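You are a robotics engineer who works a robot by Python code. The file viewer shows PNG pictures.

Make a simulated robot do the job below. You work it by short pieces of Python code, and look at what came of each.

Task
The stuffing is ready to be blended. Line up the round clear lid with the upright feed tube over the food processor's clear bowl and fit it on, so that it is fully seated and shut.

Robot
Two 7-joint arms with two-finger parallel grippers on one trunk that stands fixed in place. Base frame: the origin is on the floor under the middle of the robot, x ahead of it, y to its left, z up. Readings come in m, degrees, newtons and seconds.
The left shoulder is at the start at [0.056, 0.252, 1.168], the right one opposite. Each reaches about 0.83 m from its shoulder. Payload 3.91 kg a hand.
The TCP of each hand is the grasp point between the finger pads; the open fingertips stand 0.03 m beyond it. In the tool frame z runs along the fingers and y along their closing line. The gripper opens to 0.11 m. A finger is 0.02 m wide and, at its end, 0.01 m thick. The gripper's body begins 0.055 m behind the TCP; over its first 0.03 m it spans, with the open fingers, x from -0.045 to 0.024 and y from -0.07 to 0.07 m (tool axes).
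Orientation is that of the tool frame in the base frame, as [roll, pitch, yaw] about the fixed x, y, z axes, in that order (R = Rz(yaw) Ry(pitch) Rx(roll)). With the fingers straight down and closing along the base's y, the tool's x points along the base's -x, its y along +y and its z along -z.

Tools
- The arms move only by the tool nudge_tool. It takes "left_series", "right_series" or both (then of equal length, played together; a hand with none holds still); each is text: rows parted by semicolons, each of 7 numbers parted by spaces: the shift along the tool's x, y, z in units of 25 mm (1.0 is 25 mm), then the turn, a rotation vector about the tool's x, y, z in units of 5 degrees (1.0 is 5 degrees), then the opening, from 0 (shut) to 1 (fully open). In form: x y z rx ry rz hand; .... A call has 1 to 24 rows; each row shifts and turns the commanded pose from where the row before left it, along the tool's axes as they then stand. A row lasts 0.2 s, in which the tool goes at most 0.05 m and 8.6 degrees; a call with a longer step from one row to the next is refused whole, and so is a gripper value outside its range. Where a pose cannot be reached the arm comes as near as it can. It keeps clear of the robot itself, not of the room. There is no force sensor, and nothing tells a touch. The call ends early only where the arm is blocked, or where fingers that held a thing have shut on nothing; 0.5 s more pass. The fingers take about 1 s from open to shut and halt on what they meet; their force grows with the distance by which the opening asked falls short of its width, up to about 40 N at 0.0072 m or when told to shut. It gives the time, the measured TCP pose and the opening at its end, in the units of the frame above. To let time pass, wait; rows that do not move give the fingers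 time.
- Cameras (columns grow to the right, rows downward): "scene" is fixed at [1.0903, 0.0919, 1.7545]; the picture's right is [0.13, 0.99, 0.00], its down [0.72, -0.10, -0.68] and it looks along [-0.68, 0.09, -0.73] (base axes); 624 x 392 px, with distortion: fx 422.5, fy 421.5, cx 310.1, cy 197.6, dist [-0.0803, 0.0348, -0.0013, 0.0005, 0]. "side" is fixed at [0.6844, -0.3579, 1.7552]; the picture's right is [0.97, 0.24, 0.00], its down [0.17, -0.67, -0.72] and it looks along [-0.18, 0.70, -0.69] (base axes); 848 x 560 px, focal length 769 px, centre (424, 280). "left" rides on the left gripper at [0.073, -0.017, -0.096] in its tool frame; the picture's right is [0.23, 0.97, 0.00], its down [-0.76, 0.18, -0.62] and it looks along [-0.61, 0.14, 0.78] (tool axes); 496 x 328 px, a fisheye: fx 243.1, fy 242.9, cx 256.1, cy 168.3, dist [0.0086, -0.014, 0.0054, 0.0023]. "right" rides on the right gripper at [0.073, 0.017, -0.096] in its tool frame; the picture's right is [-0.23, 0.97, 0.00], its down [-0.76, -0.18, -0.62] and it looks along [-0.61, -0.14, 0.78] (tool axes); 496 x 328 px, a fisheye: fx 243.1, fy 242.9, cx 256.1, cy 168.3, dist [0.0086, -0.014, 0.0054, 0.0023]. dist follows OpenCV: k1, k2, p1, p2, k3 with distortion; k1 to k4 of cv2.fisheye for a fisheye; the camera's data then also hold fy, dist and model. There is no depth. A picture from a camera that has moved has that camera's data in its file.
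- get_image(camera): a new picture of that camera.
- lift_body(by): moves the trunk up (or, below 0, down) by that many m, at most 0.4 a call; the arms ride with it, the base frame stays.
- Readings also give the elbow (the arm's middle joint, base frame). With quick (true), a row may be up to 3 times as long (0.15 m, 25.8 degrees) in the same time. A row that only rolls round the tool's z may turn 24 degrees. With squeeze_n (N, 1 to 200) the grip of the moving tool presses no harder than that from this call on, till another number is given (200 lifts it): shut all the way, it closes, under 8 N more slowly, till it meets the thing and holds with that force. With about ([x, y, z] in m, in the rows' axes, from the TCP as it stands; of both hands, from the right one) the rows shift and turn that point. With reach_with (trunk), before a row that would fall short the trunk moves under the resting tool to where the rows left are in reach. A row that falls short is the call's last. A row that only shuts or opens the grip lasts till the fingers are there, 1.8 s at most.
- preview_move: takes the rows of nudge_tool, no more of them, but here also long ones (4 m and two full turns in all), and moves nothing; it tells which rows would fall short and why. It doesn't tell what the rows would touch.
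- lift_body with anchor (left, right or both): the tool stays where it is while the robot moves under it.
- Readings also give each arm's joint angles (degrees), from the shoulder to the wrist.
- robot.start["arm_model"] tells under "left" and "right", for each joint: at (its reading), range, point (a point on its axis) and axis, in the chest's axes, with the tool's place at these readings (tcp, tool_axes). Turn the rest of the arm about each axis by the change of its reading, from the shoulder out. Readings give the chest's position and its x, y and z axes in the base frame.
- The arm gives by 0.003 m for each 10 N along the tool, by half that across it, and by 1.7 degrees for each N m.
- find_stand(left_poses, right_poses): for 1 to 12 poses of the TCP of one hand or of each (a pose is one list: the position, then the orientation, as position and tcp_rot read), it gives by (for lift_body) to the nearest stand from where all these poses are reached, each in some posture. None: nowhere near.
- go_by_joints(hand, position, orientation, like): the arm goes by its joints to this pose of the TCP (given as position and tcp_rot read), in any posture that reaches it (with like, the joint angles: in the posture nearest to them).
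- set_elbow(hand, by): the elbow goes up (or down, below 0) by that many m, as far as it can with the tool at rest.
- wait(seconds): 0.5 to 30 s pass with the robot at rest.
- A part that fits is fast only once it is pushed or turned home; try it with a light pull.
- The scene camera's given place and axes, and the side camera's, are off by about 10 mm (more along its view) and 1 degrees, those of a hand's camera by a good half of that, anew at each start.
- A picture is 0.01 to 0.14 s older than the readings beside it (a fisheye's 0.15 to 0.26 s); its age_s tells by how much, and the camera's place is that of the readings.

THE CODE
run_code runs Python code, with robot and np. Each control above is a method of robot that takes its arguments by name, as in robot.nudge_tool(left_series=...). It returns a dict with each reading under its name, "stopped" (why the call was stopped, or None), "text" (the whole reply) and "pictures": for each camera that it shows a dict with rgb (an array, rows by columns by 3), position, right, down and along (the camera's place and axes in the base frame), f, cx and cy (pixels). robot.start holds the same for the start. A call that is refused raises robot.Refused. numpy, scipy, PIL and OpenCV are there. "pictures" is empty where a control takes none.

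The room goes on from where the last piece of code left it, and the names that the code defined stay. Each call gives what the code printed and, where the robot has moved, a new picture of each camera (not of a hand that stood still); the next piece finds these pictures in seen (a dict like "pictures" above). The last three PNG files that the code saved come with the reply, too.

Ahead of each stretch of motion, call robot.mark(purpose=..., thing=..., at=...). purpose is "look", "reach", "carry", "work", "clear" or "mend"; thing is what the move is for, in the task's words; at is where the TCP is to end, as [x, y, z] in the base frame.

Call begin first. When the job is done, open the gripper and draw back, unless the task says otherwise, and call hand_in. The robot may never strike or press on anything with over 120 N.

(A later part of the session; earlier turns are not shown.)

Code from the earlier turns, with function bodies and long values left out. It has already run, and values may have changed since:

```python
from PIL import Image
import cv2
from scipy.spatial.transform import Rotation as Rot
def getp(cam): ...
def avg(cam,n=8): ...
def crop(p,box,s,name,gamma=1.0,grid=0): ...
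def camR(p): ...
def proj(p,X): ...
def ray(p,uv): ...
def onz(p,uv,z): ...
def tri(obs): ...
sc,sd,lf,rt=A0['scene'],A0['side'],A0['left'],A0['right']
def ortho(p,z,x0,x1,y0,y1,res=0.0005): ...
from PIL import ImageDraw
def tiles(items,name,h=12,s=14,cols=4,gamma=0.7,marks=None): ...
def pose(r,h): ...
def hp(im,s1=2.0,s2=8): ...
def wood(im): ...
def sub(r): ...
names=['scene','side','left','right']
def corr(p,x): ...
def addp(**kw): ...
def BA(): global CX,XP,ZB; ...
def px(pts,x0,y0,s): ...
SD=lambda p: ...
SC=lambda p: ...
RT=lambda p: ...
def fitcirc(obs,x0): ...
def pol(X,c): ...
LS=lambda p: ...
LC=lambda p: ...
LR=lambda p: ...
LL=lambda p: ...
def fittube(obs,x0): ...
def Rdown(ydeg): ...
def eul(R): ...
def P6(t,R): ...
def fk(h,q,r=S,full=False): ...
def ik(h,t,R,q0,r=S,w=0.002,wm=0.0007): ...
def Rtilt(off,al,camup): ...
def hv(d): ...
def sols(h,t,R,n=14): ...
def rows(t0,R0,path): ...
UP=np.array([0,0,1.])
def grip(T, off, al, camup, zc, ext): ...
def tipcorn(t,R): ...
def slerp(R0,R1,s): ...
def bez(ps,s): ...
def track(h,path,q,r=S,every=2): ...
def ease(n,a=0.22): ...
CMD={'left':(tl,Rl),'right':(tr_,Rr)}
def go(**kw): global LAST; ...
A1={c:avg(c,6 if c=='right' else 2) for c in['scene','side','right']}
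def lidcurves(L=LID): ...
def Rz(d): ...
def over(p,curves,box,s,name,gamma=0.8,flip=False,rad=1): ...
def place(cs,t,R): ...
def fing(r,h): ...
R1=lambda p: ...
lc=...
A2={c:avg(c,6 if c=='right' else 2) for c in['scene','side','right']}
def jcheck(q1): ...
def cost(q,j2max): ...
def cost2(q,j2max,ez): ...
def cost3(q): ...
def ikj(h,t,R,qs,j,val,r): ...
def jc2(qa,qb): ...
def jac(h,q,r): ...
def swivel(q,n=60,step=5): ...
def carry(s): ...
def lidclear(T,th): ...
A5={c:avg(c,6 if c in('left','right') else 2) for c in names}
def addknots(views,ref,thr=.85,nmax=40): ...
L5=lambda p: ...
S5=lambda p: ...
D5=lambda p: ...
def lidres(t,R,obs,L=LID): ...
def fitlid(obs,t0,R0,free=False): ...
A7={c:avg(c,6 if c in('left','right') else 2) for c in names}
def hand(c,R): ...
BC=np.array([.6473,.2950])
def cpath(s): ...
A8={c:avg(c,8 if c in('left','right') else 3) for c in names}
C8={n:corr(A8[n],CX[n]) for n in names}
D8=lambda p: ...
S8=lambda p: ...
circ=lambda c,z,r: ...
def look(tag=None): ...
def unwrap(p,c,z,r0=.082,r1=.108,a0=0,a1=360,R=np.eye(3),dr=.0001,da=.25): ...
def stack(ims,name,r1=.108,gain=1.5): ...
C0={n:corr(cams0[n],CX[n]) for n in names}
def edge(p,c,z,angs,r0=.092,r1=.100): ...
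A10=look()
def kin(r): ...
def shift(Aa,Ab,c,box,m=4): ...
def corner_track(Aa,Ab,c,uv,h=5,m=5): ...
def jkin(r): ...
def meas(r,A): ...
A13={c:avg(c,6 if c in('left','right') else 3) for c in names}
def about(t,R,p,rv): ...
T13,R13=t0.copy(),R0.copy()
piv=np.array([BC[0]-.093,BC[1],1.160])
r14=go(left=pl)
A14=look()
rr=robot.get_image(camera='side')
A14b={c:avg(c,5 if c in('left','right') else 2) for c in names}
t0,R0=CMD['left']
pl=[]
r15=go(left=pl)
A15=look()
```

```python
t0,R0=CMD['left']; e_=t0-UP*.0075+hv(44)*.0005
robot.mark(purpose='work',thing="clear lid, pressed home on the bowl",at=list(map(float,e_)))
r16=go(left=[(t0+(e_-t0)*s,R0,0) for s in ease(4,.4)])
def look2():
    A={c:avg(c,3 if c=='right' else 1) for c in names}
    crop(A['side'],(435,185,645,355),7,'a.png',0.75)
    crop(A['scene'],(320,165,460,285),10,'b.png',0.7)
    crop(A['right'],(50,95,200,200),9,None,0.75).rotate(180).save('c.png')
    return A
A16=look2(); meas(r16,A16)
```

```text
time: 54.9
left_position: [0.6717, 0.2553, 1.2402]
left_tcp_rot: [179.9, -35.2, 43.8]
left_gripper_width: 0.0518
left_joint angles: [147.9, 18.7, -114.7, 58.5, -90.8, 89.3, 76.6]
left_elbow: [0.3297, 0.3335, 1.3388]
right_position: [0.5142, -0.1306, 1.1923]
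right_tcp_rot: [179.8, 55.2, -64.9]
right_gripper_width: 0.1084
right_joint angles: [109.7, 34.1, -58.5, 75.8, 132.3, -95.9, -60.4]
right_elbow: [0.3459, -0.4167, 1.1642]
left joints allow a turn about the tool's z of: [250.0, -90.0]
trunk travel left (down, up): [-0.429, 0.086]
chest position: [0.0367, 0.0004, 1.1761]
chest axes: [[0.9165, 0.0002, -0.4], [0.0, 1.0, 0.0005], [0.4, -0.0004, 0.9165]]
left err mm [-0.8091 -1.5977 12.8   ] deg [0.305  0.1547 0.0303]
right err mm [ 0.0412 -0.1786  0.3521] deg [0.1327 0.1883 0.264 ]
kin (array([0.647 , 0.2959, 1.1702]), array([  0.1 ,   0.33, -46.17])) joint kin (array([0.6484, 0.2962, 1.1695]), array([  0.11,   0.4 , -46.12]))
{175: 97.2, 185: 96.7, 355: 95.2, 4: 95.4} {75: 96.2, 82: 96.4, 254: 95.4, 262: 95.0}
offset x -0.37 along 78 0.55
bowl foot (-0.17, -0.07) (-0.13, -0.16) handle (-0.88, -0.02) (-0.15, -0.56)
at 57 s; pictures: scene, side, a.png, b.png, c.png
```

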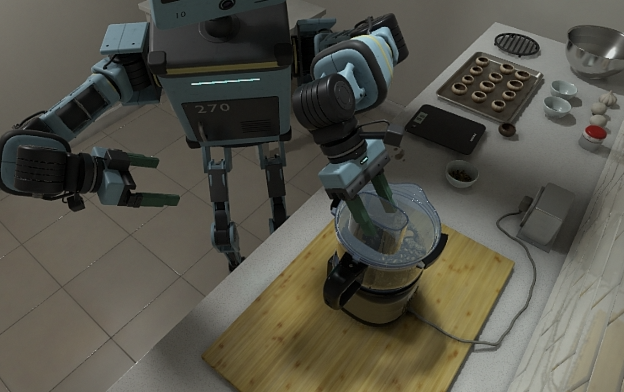

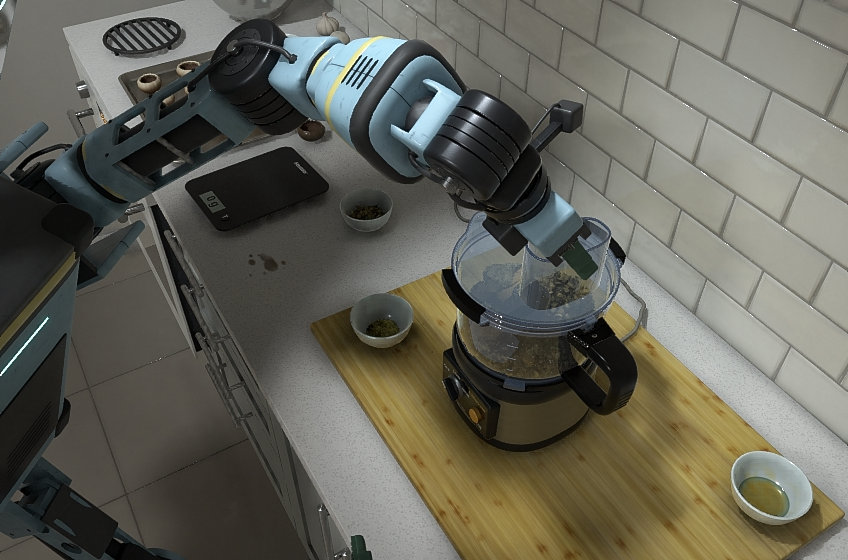

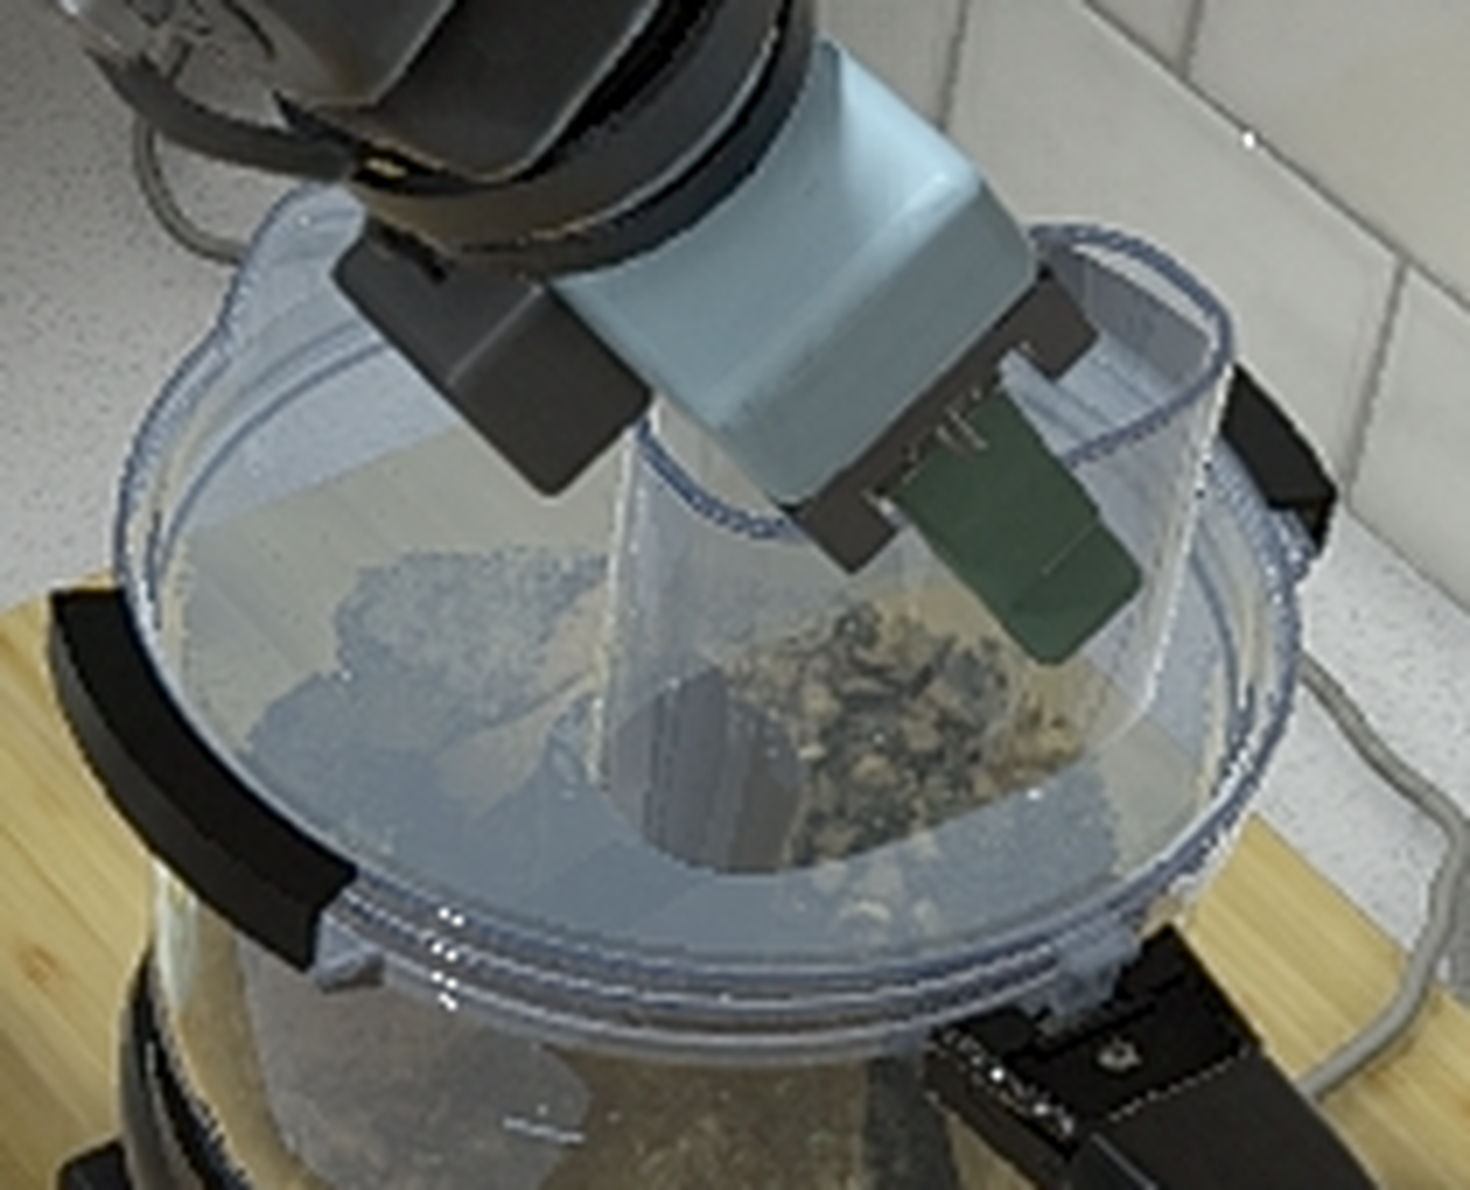

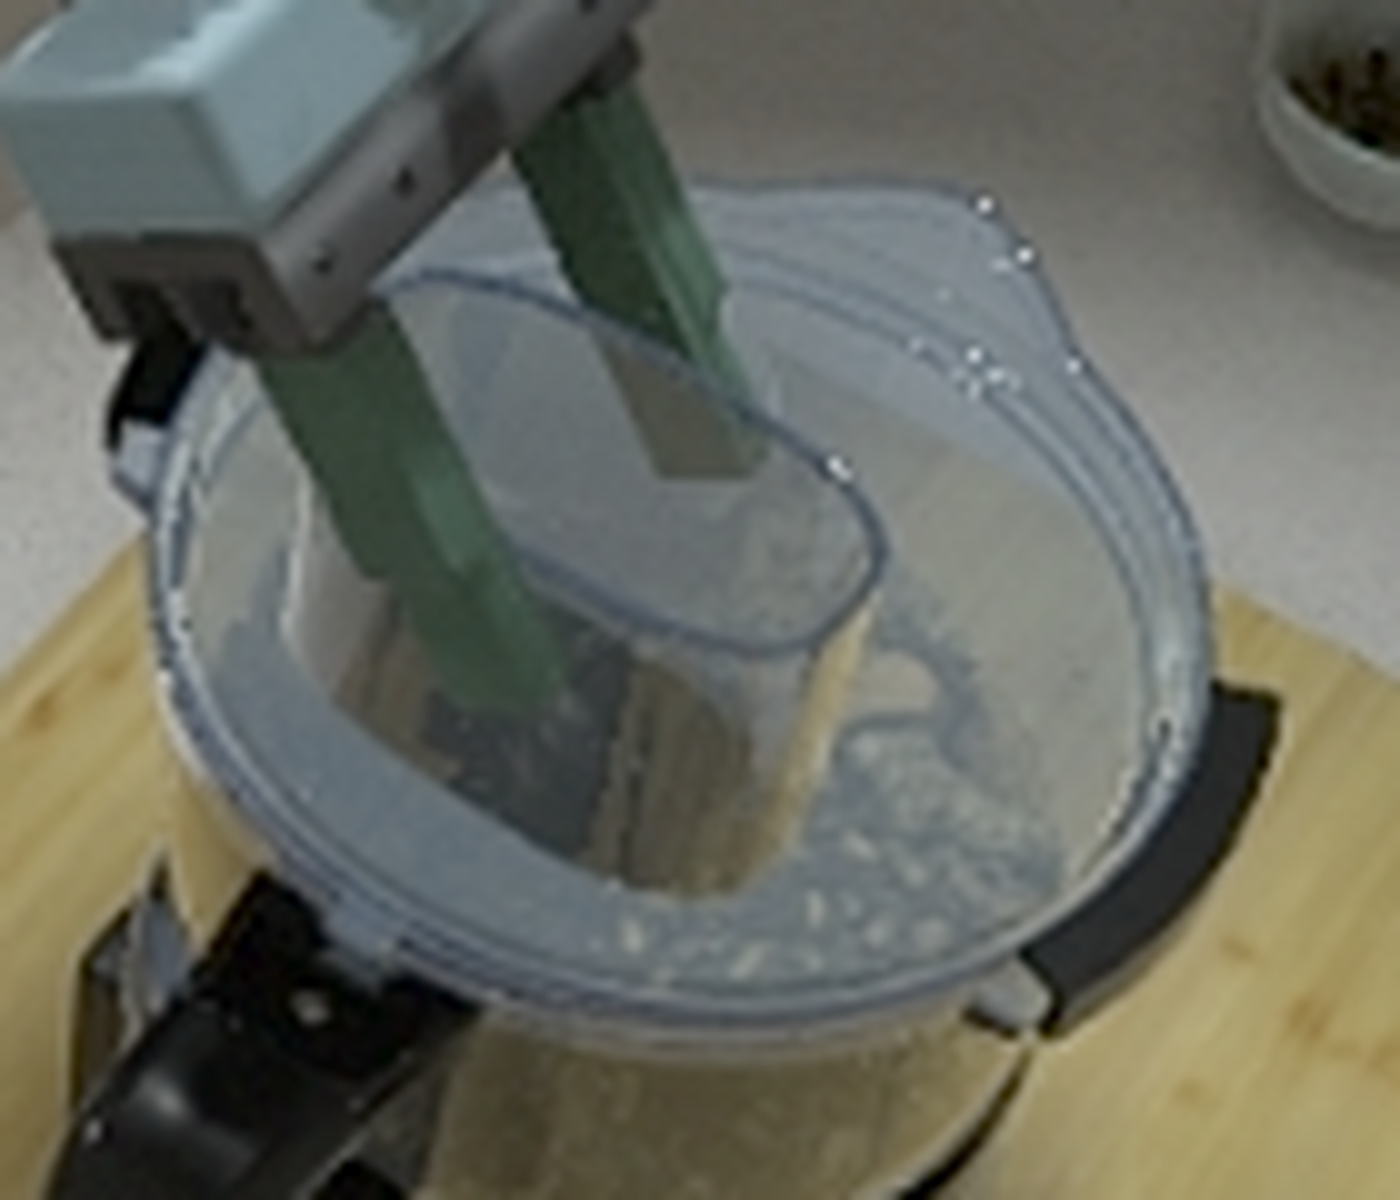

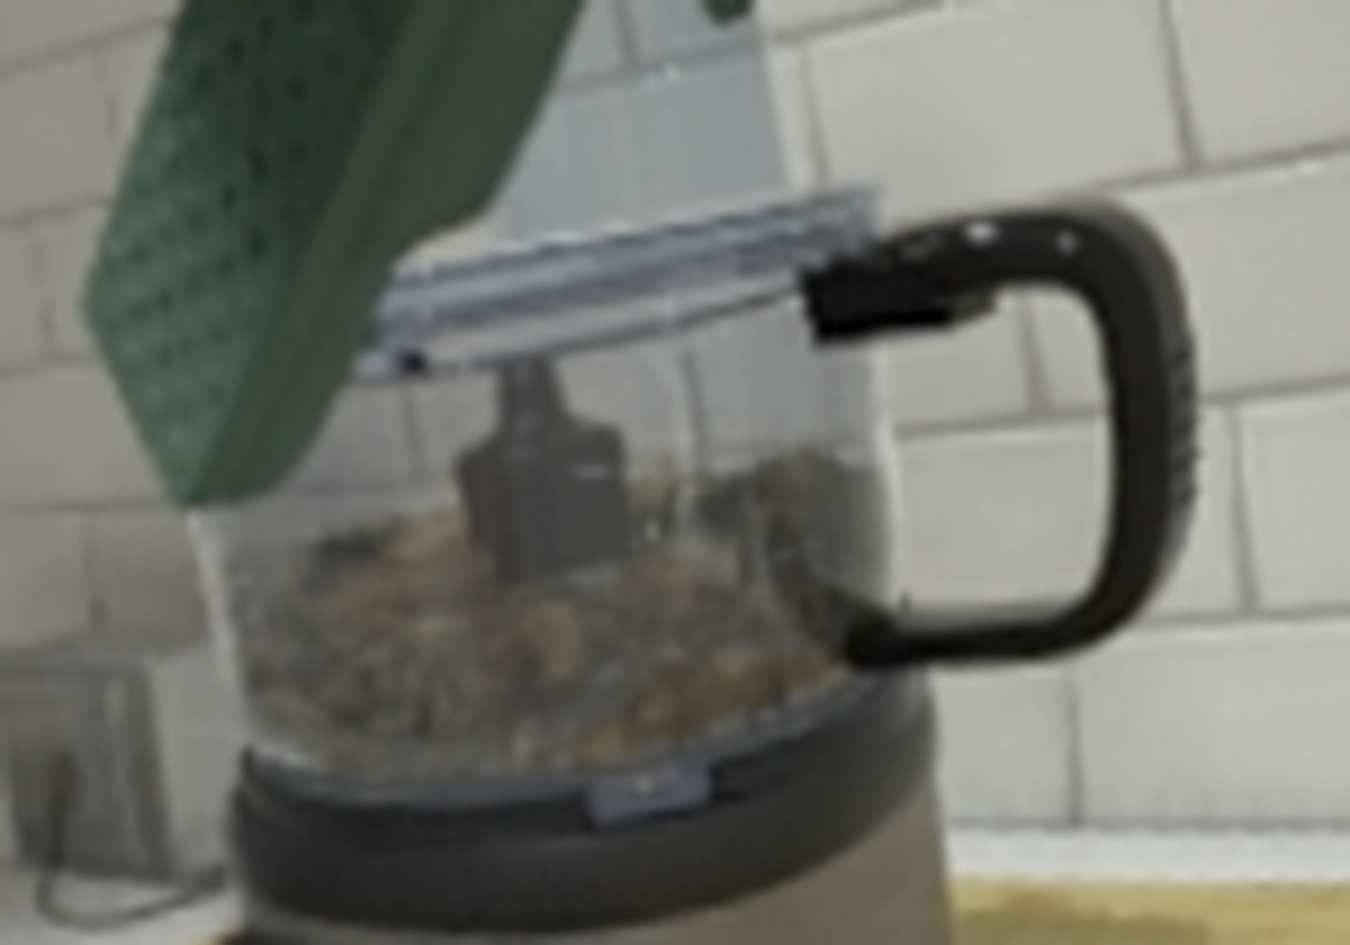

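```python
C16={n:corr(A16[n],CX[n]) for n in names}; C15={n:corr(A15[n],CX[n]) for n in names}; C1={n:corr(A1[n],CX[n]) for n in A1}
def cyl(p,c,r,z0,z1,a0,a1,dz=.0001,da=.1):
    zz=np.arange(z1,z0,-dz); aa=np.radians(np.arange(a0,a1,da)); Zz,Aa=np.meshgrid(zz,aa,indexing='ij')
    uv=proj(p,np.stack([c[0]+r*np.cos(Aa),c[1]+r*np.sin(Aa),Zz],-1).reshape(-1,3)).astype(np.float32)
    im=cv2.remap(p['flt'].astype(np.float32),uv[:,0].reshape(Aa.shape),uv[:,1].reshape(Aa.shape),cv2.INTER_CUBIC)
    I=Image.fromarray((255*(np.clip(im,0,200)/200)**.8).astype(np.uint8)); d=ImageDraw.Draw(I)
    for z in np.arange(np.ceil(z0*200)/200,z1,.005):
        y=(z1-z)/dz; d.text((12,y-5),f'{z:.3f}',fill=(255,0,0))
        for x in range(0,I.width,150): d.line([x,y,x+8,y],fill=(255,0,0))
    return np.pad(np.array(I),((0,4),(0,0),(0,0)))
Image.fromarray(np.vstack([cyl(C[n],BC,.095,1.145,1.177,200,340) for n,C in(('side',C0),('side',C15),('right',C8),('right',C15))])).save('a.png')
Image.fromarray(np.vstack([cyl(C1['right'],lc,r_,.922,.950,140,280) for r_ in(.1075,.0955,.092)])).save('b.png')
tiles([(A[n],uv) for A in(A10,A15) for n,uv in(('side',(481,321)),('side',(622,259)),('scene',(332,209)),('scene',(423,264)))],'c.png',h=12,s=16,gamma=.6)
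```

```text
at 57 s; pictures: a.png, b.png, c.png
```

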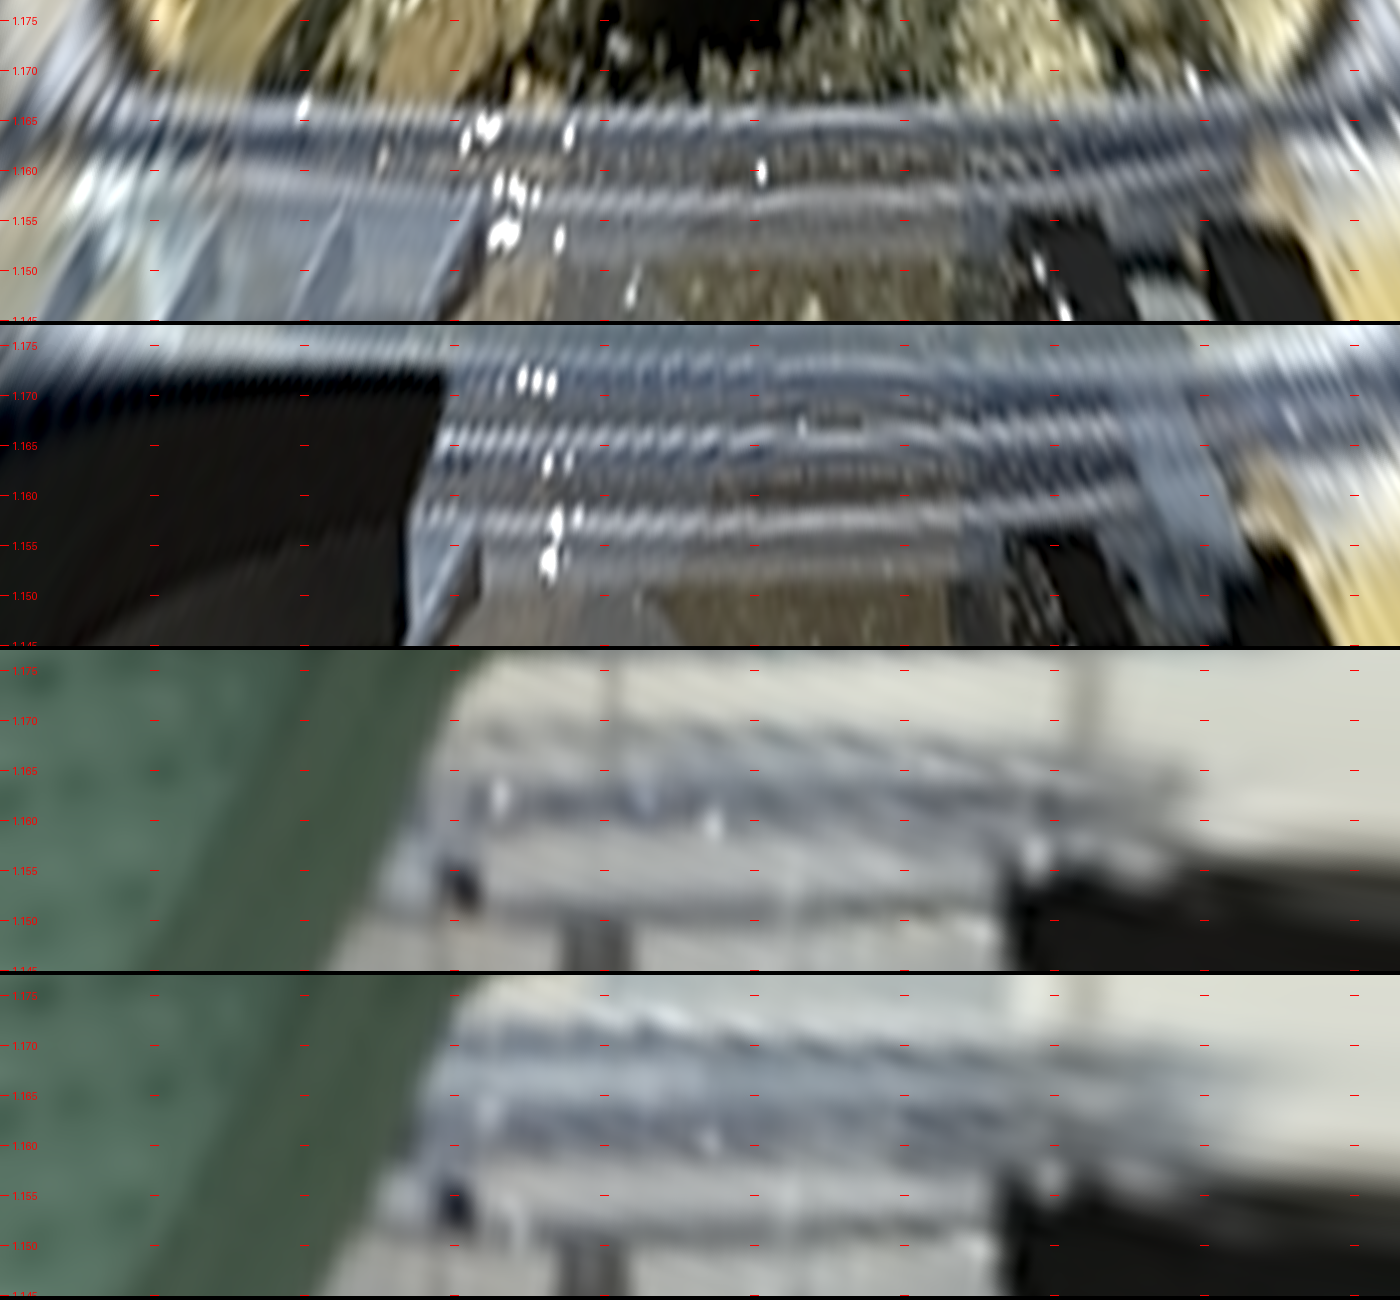

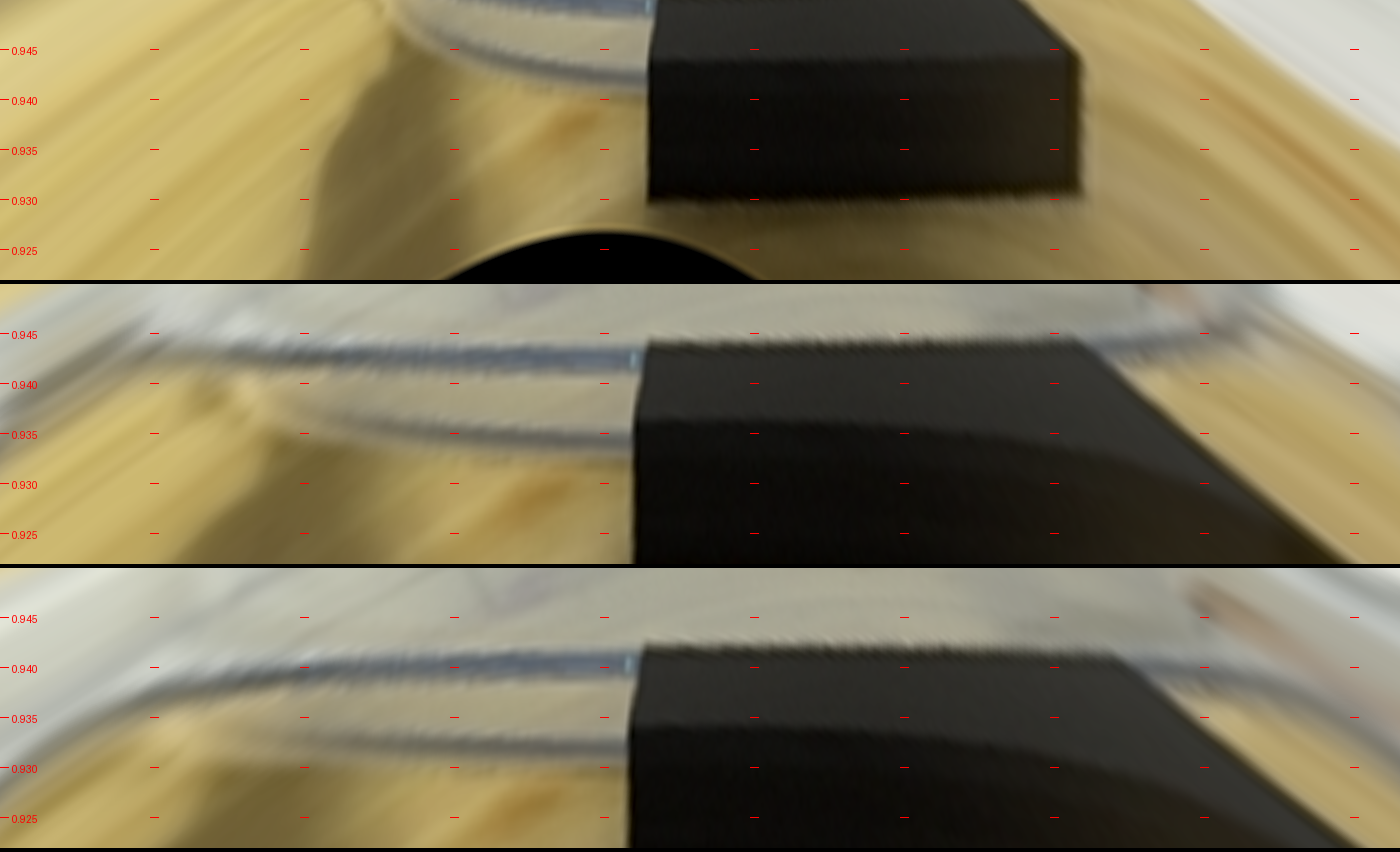

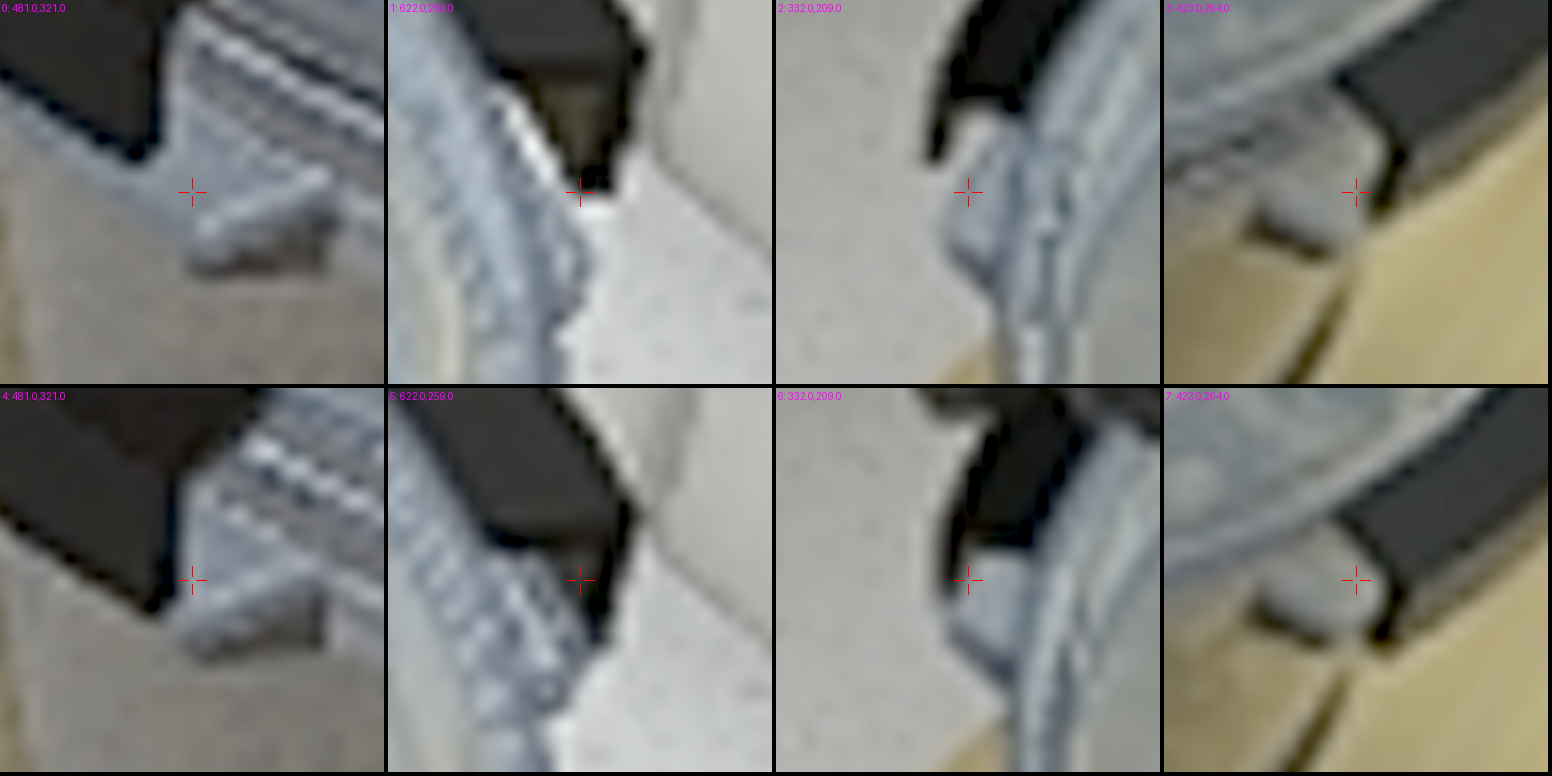

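```python
t0,R0=CMD['left']; T16=t0.copy(); e_=t0+UP*.016-hv(44)*.0005
robot.mark(purpose='work',thing="clear lid, light pull to check the fit",at=list(map(float,e_)))
r17=go(left=[(t0+(e_-t0)*s,R0,0) for s in ease(5,.4)])
A17=look2(); meas(r17,A17)
def lidshift(Aa,Ab): print('tabA',shift(Aa,Ab,'side',(437,263,460,290),6),'tabB',shift(Aa,Ab,'scene',(441,229,454,245),6),'tube',shift(Aa,Ab,'side',(590,212,616,236),6),'handle',shift(Aa,Ab,'side',(585,335,645,420),6),'base',shift(Aa,Ab,'side',(440,375,500,440),6))
lidshift(A15,A17)
```

```text
time: 58.6
left_position: [0.6716, 0.2575, 1.2441]
left_tcp_rot: [179.3, -34.8, 44.2]
left_gripper_width: 0.0518
left_joint angles: [148.2, 18.7, -114.3, 57.8, -90.4, 89.6, 76.2]
left_elbow: [0.3281, 0.3357, 1.3406]
right_position: [0.5138, -0.1302, 1.1924]
right_tcp_rot: [179.8, 55.2, -64.9]
right_gripper_width: 0.1084
right_joint angles: [109.9, 34.1, -58.5, 75.8, 132.3, -95.9, -60.3]
right_elbow: [0.3459, -0.4167, 1.1642]
left joints allow a turn about the tool's z of: [240.0, -90.0]
trunk travel left (down, up): [-0.429, 0.086]
chest position: [0.0375, 0.0009, 1.1758]
chest axes: [[0.9161, 0.0, -0.401], [0.0, 1.0, 0.0], [0.401, 0.0, 0.9161]]
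left err mm [-0.5494  0.9496  0.7   ] deg [-0.3265  0.1014  0.0854]
right err mm [-0.3588  0.2214  0.4521] deg [0.1327 0.1883 0.264 ]
kin (array([0.6469, 0.2973, 1.1736]), array([ -0.3 ,  -0.17, -46.11])) joint kin (array([0.6478, 0.296 , 1.1747]), array([ -0.26,  -0.13, -45.97]))
{175: 97.0, 185: 96.6, 355: 95.1, 4: 94.9} {75: 96.4, 82: 95.9, 254: 95.1, 262: 94.9}
offset x -0.45 along 78 0.58
bowl foot (-0.28, -0.05) (-0.2, -0.27) handle (-1.12, 0.22) (-0.25, -0.74)
tabA (-0.1, -2.68) tabB (0.33, -0.8) tube (0.27, -3.09) handle (-0.71, 0.02) base (-0.04, 0.04)
at 60 s; pictures: scene, left, side, a.png, b.png, c.png
```

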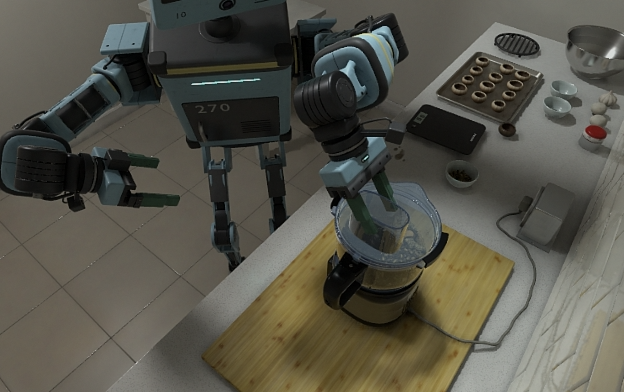

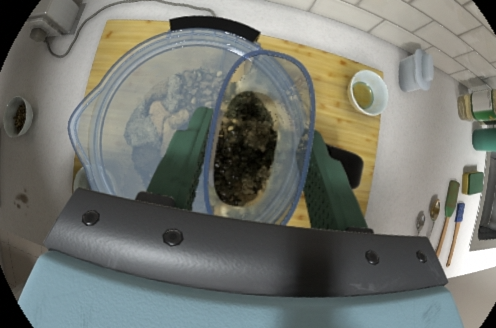

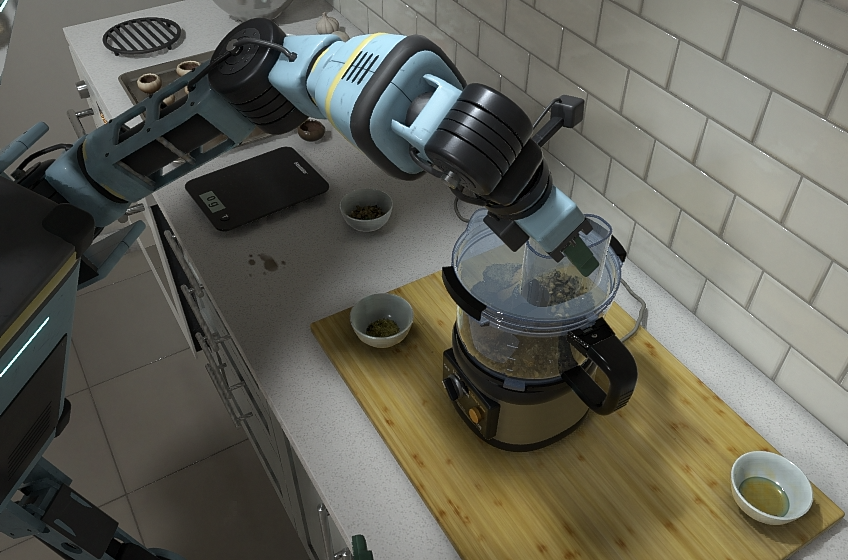

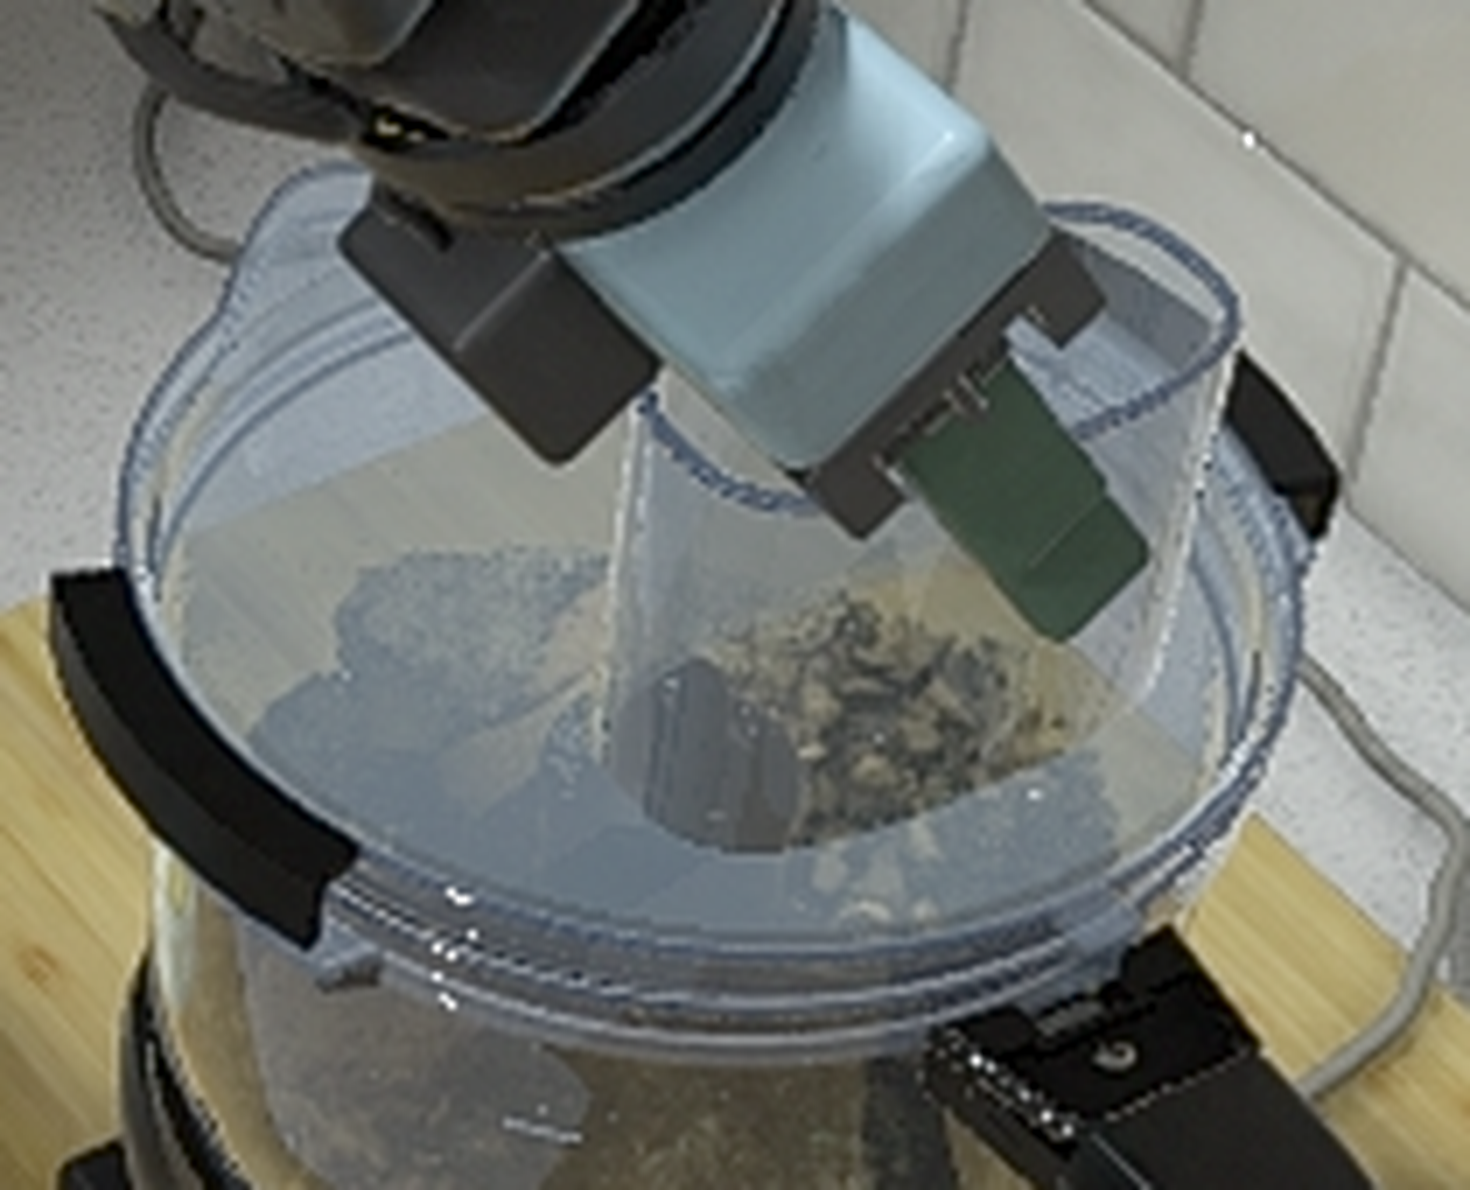

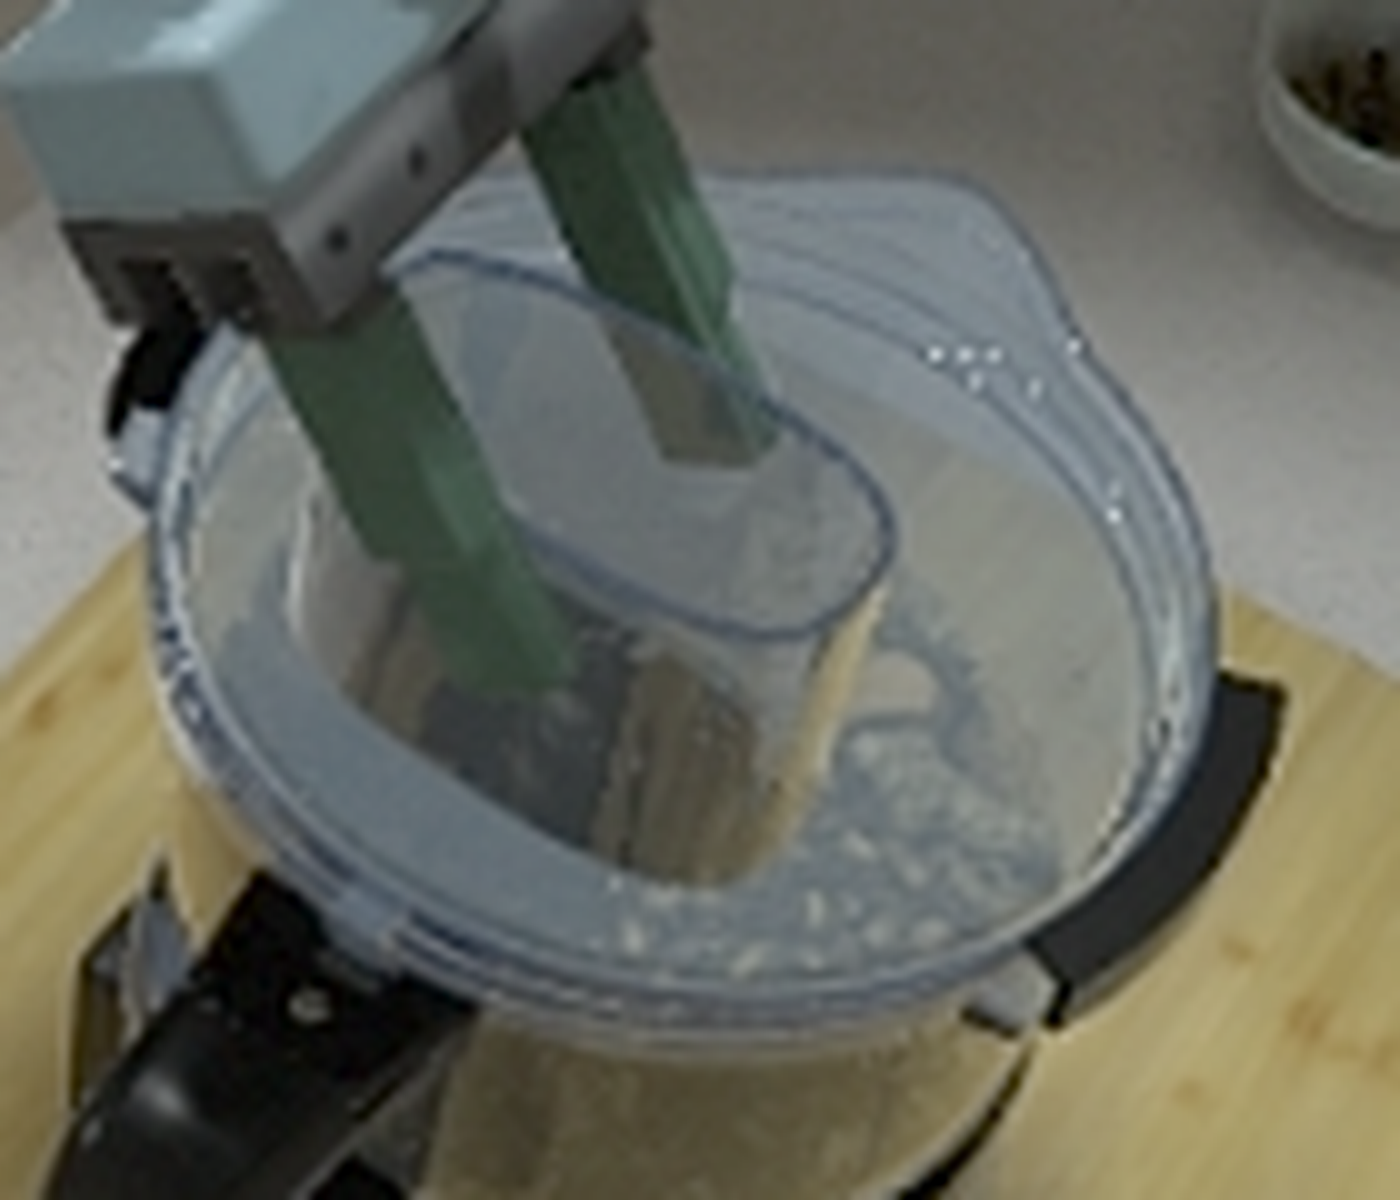

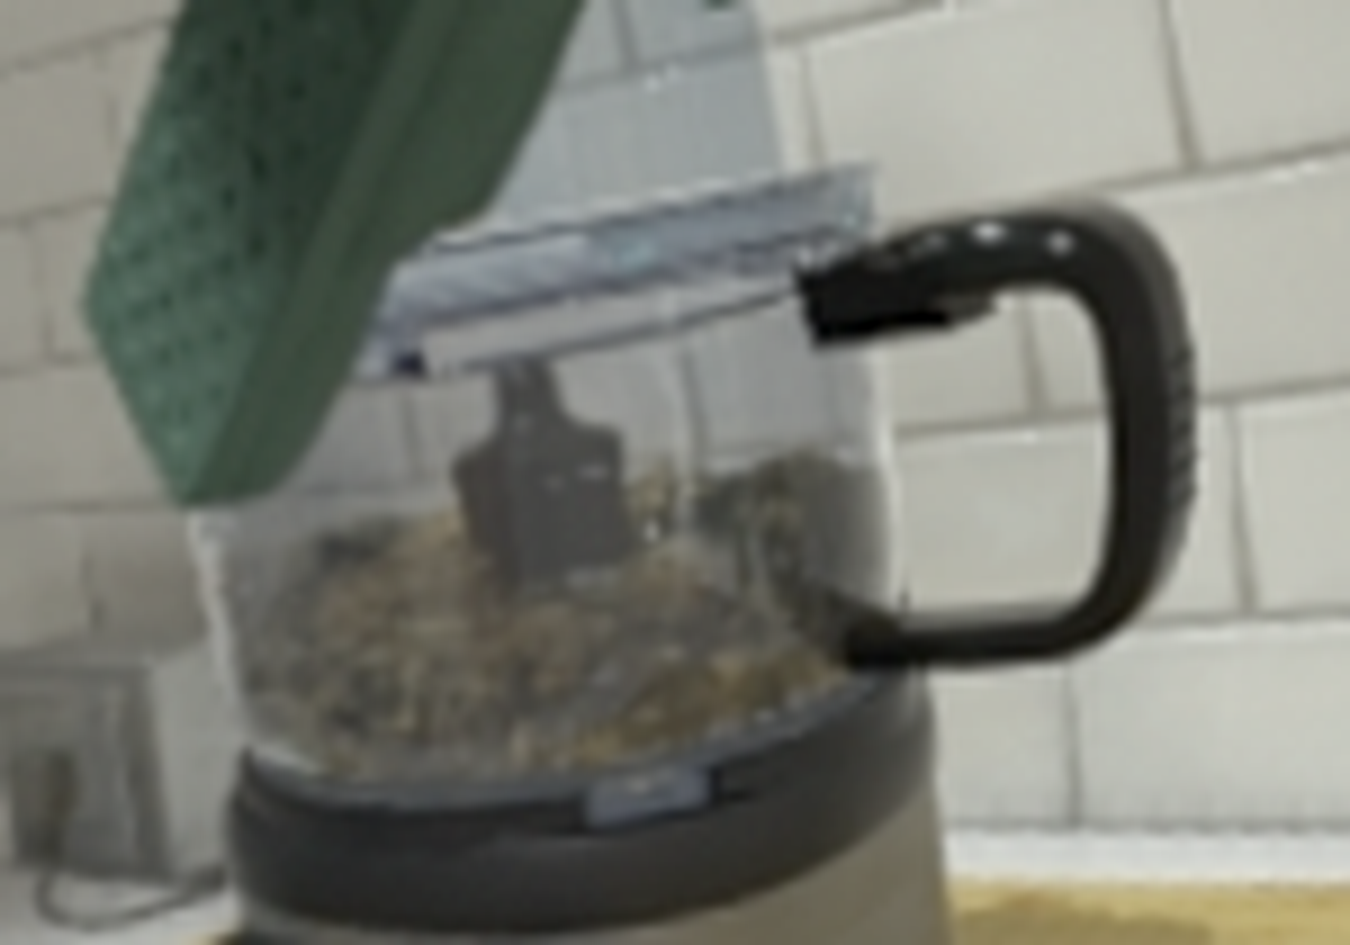

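```python
tiles([(A['left'],(257,35)) for A in(A7,A8,A10,A15)]+[(A5['left'],(220,192)),(A7['side'],(450,548)),(A7['scene'],(299,211)),(A7['scene'],(212,251))],'a.png',h=12,s=16,gamma=.55)
tiles([(A8['side'],(627,246)),(sd,(686,549)),(A8['scene'],(427,259)),(A8['scene'],(333,202)),(A7['right'],(173,58)),(A1['right'],(227,20)),(A7['right'],(98,92)),(A7['side'],(347,395))],'b.png',h=12,s=16,gamma=.55)
Image.fromarray(np.hstack([np.array(crop(A['right'],(140,0,200,80),12,None,0.5)) for A in(A2,A5)])).save('c.png')
```

```text
at 60 s; pictures: a.png, b.png, c.png
```

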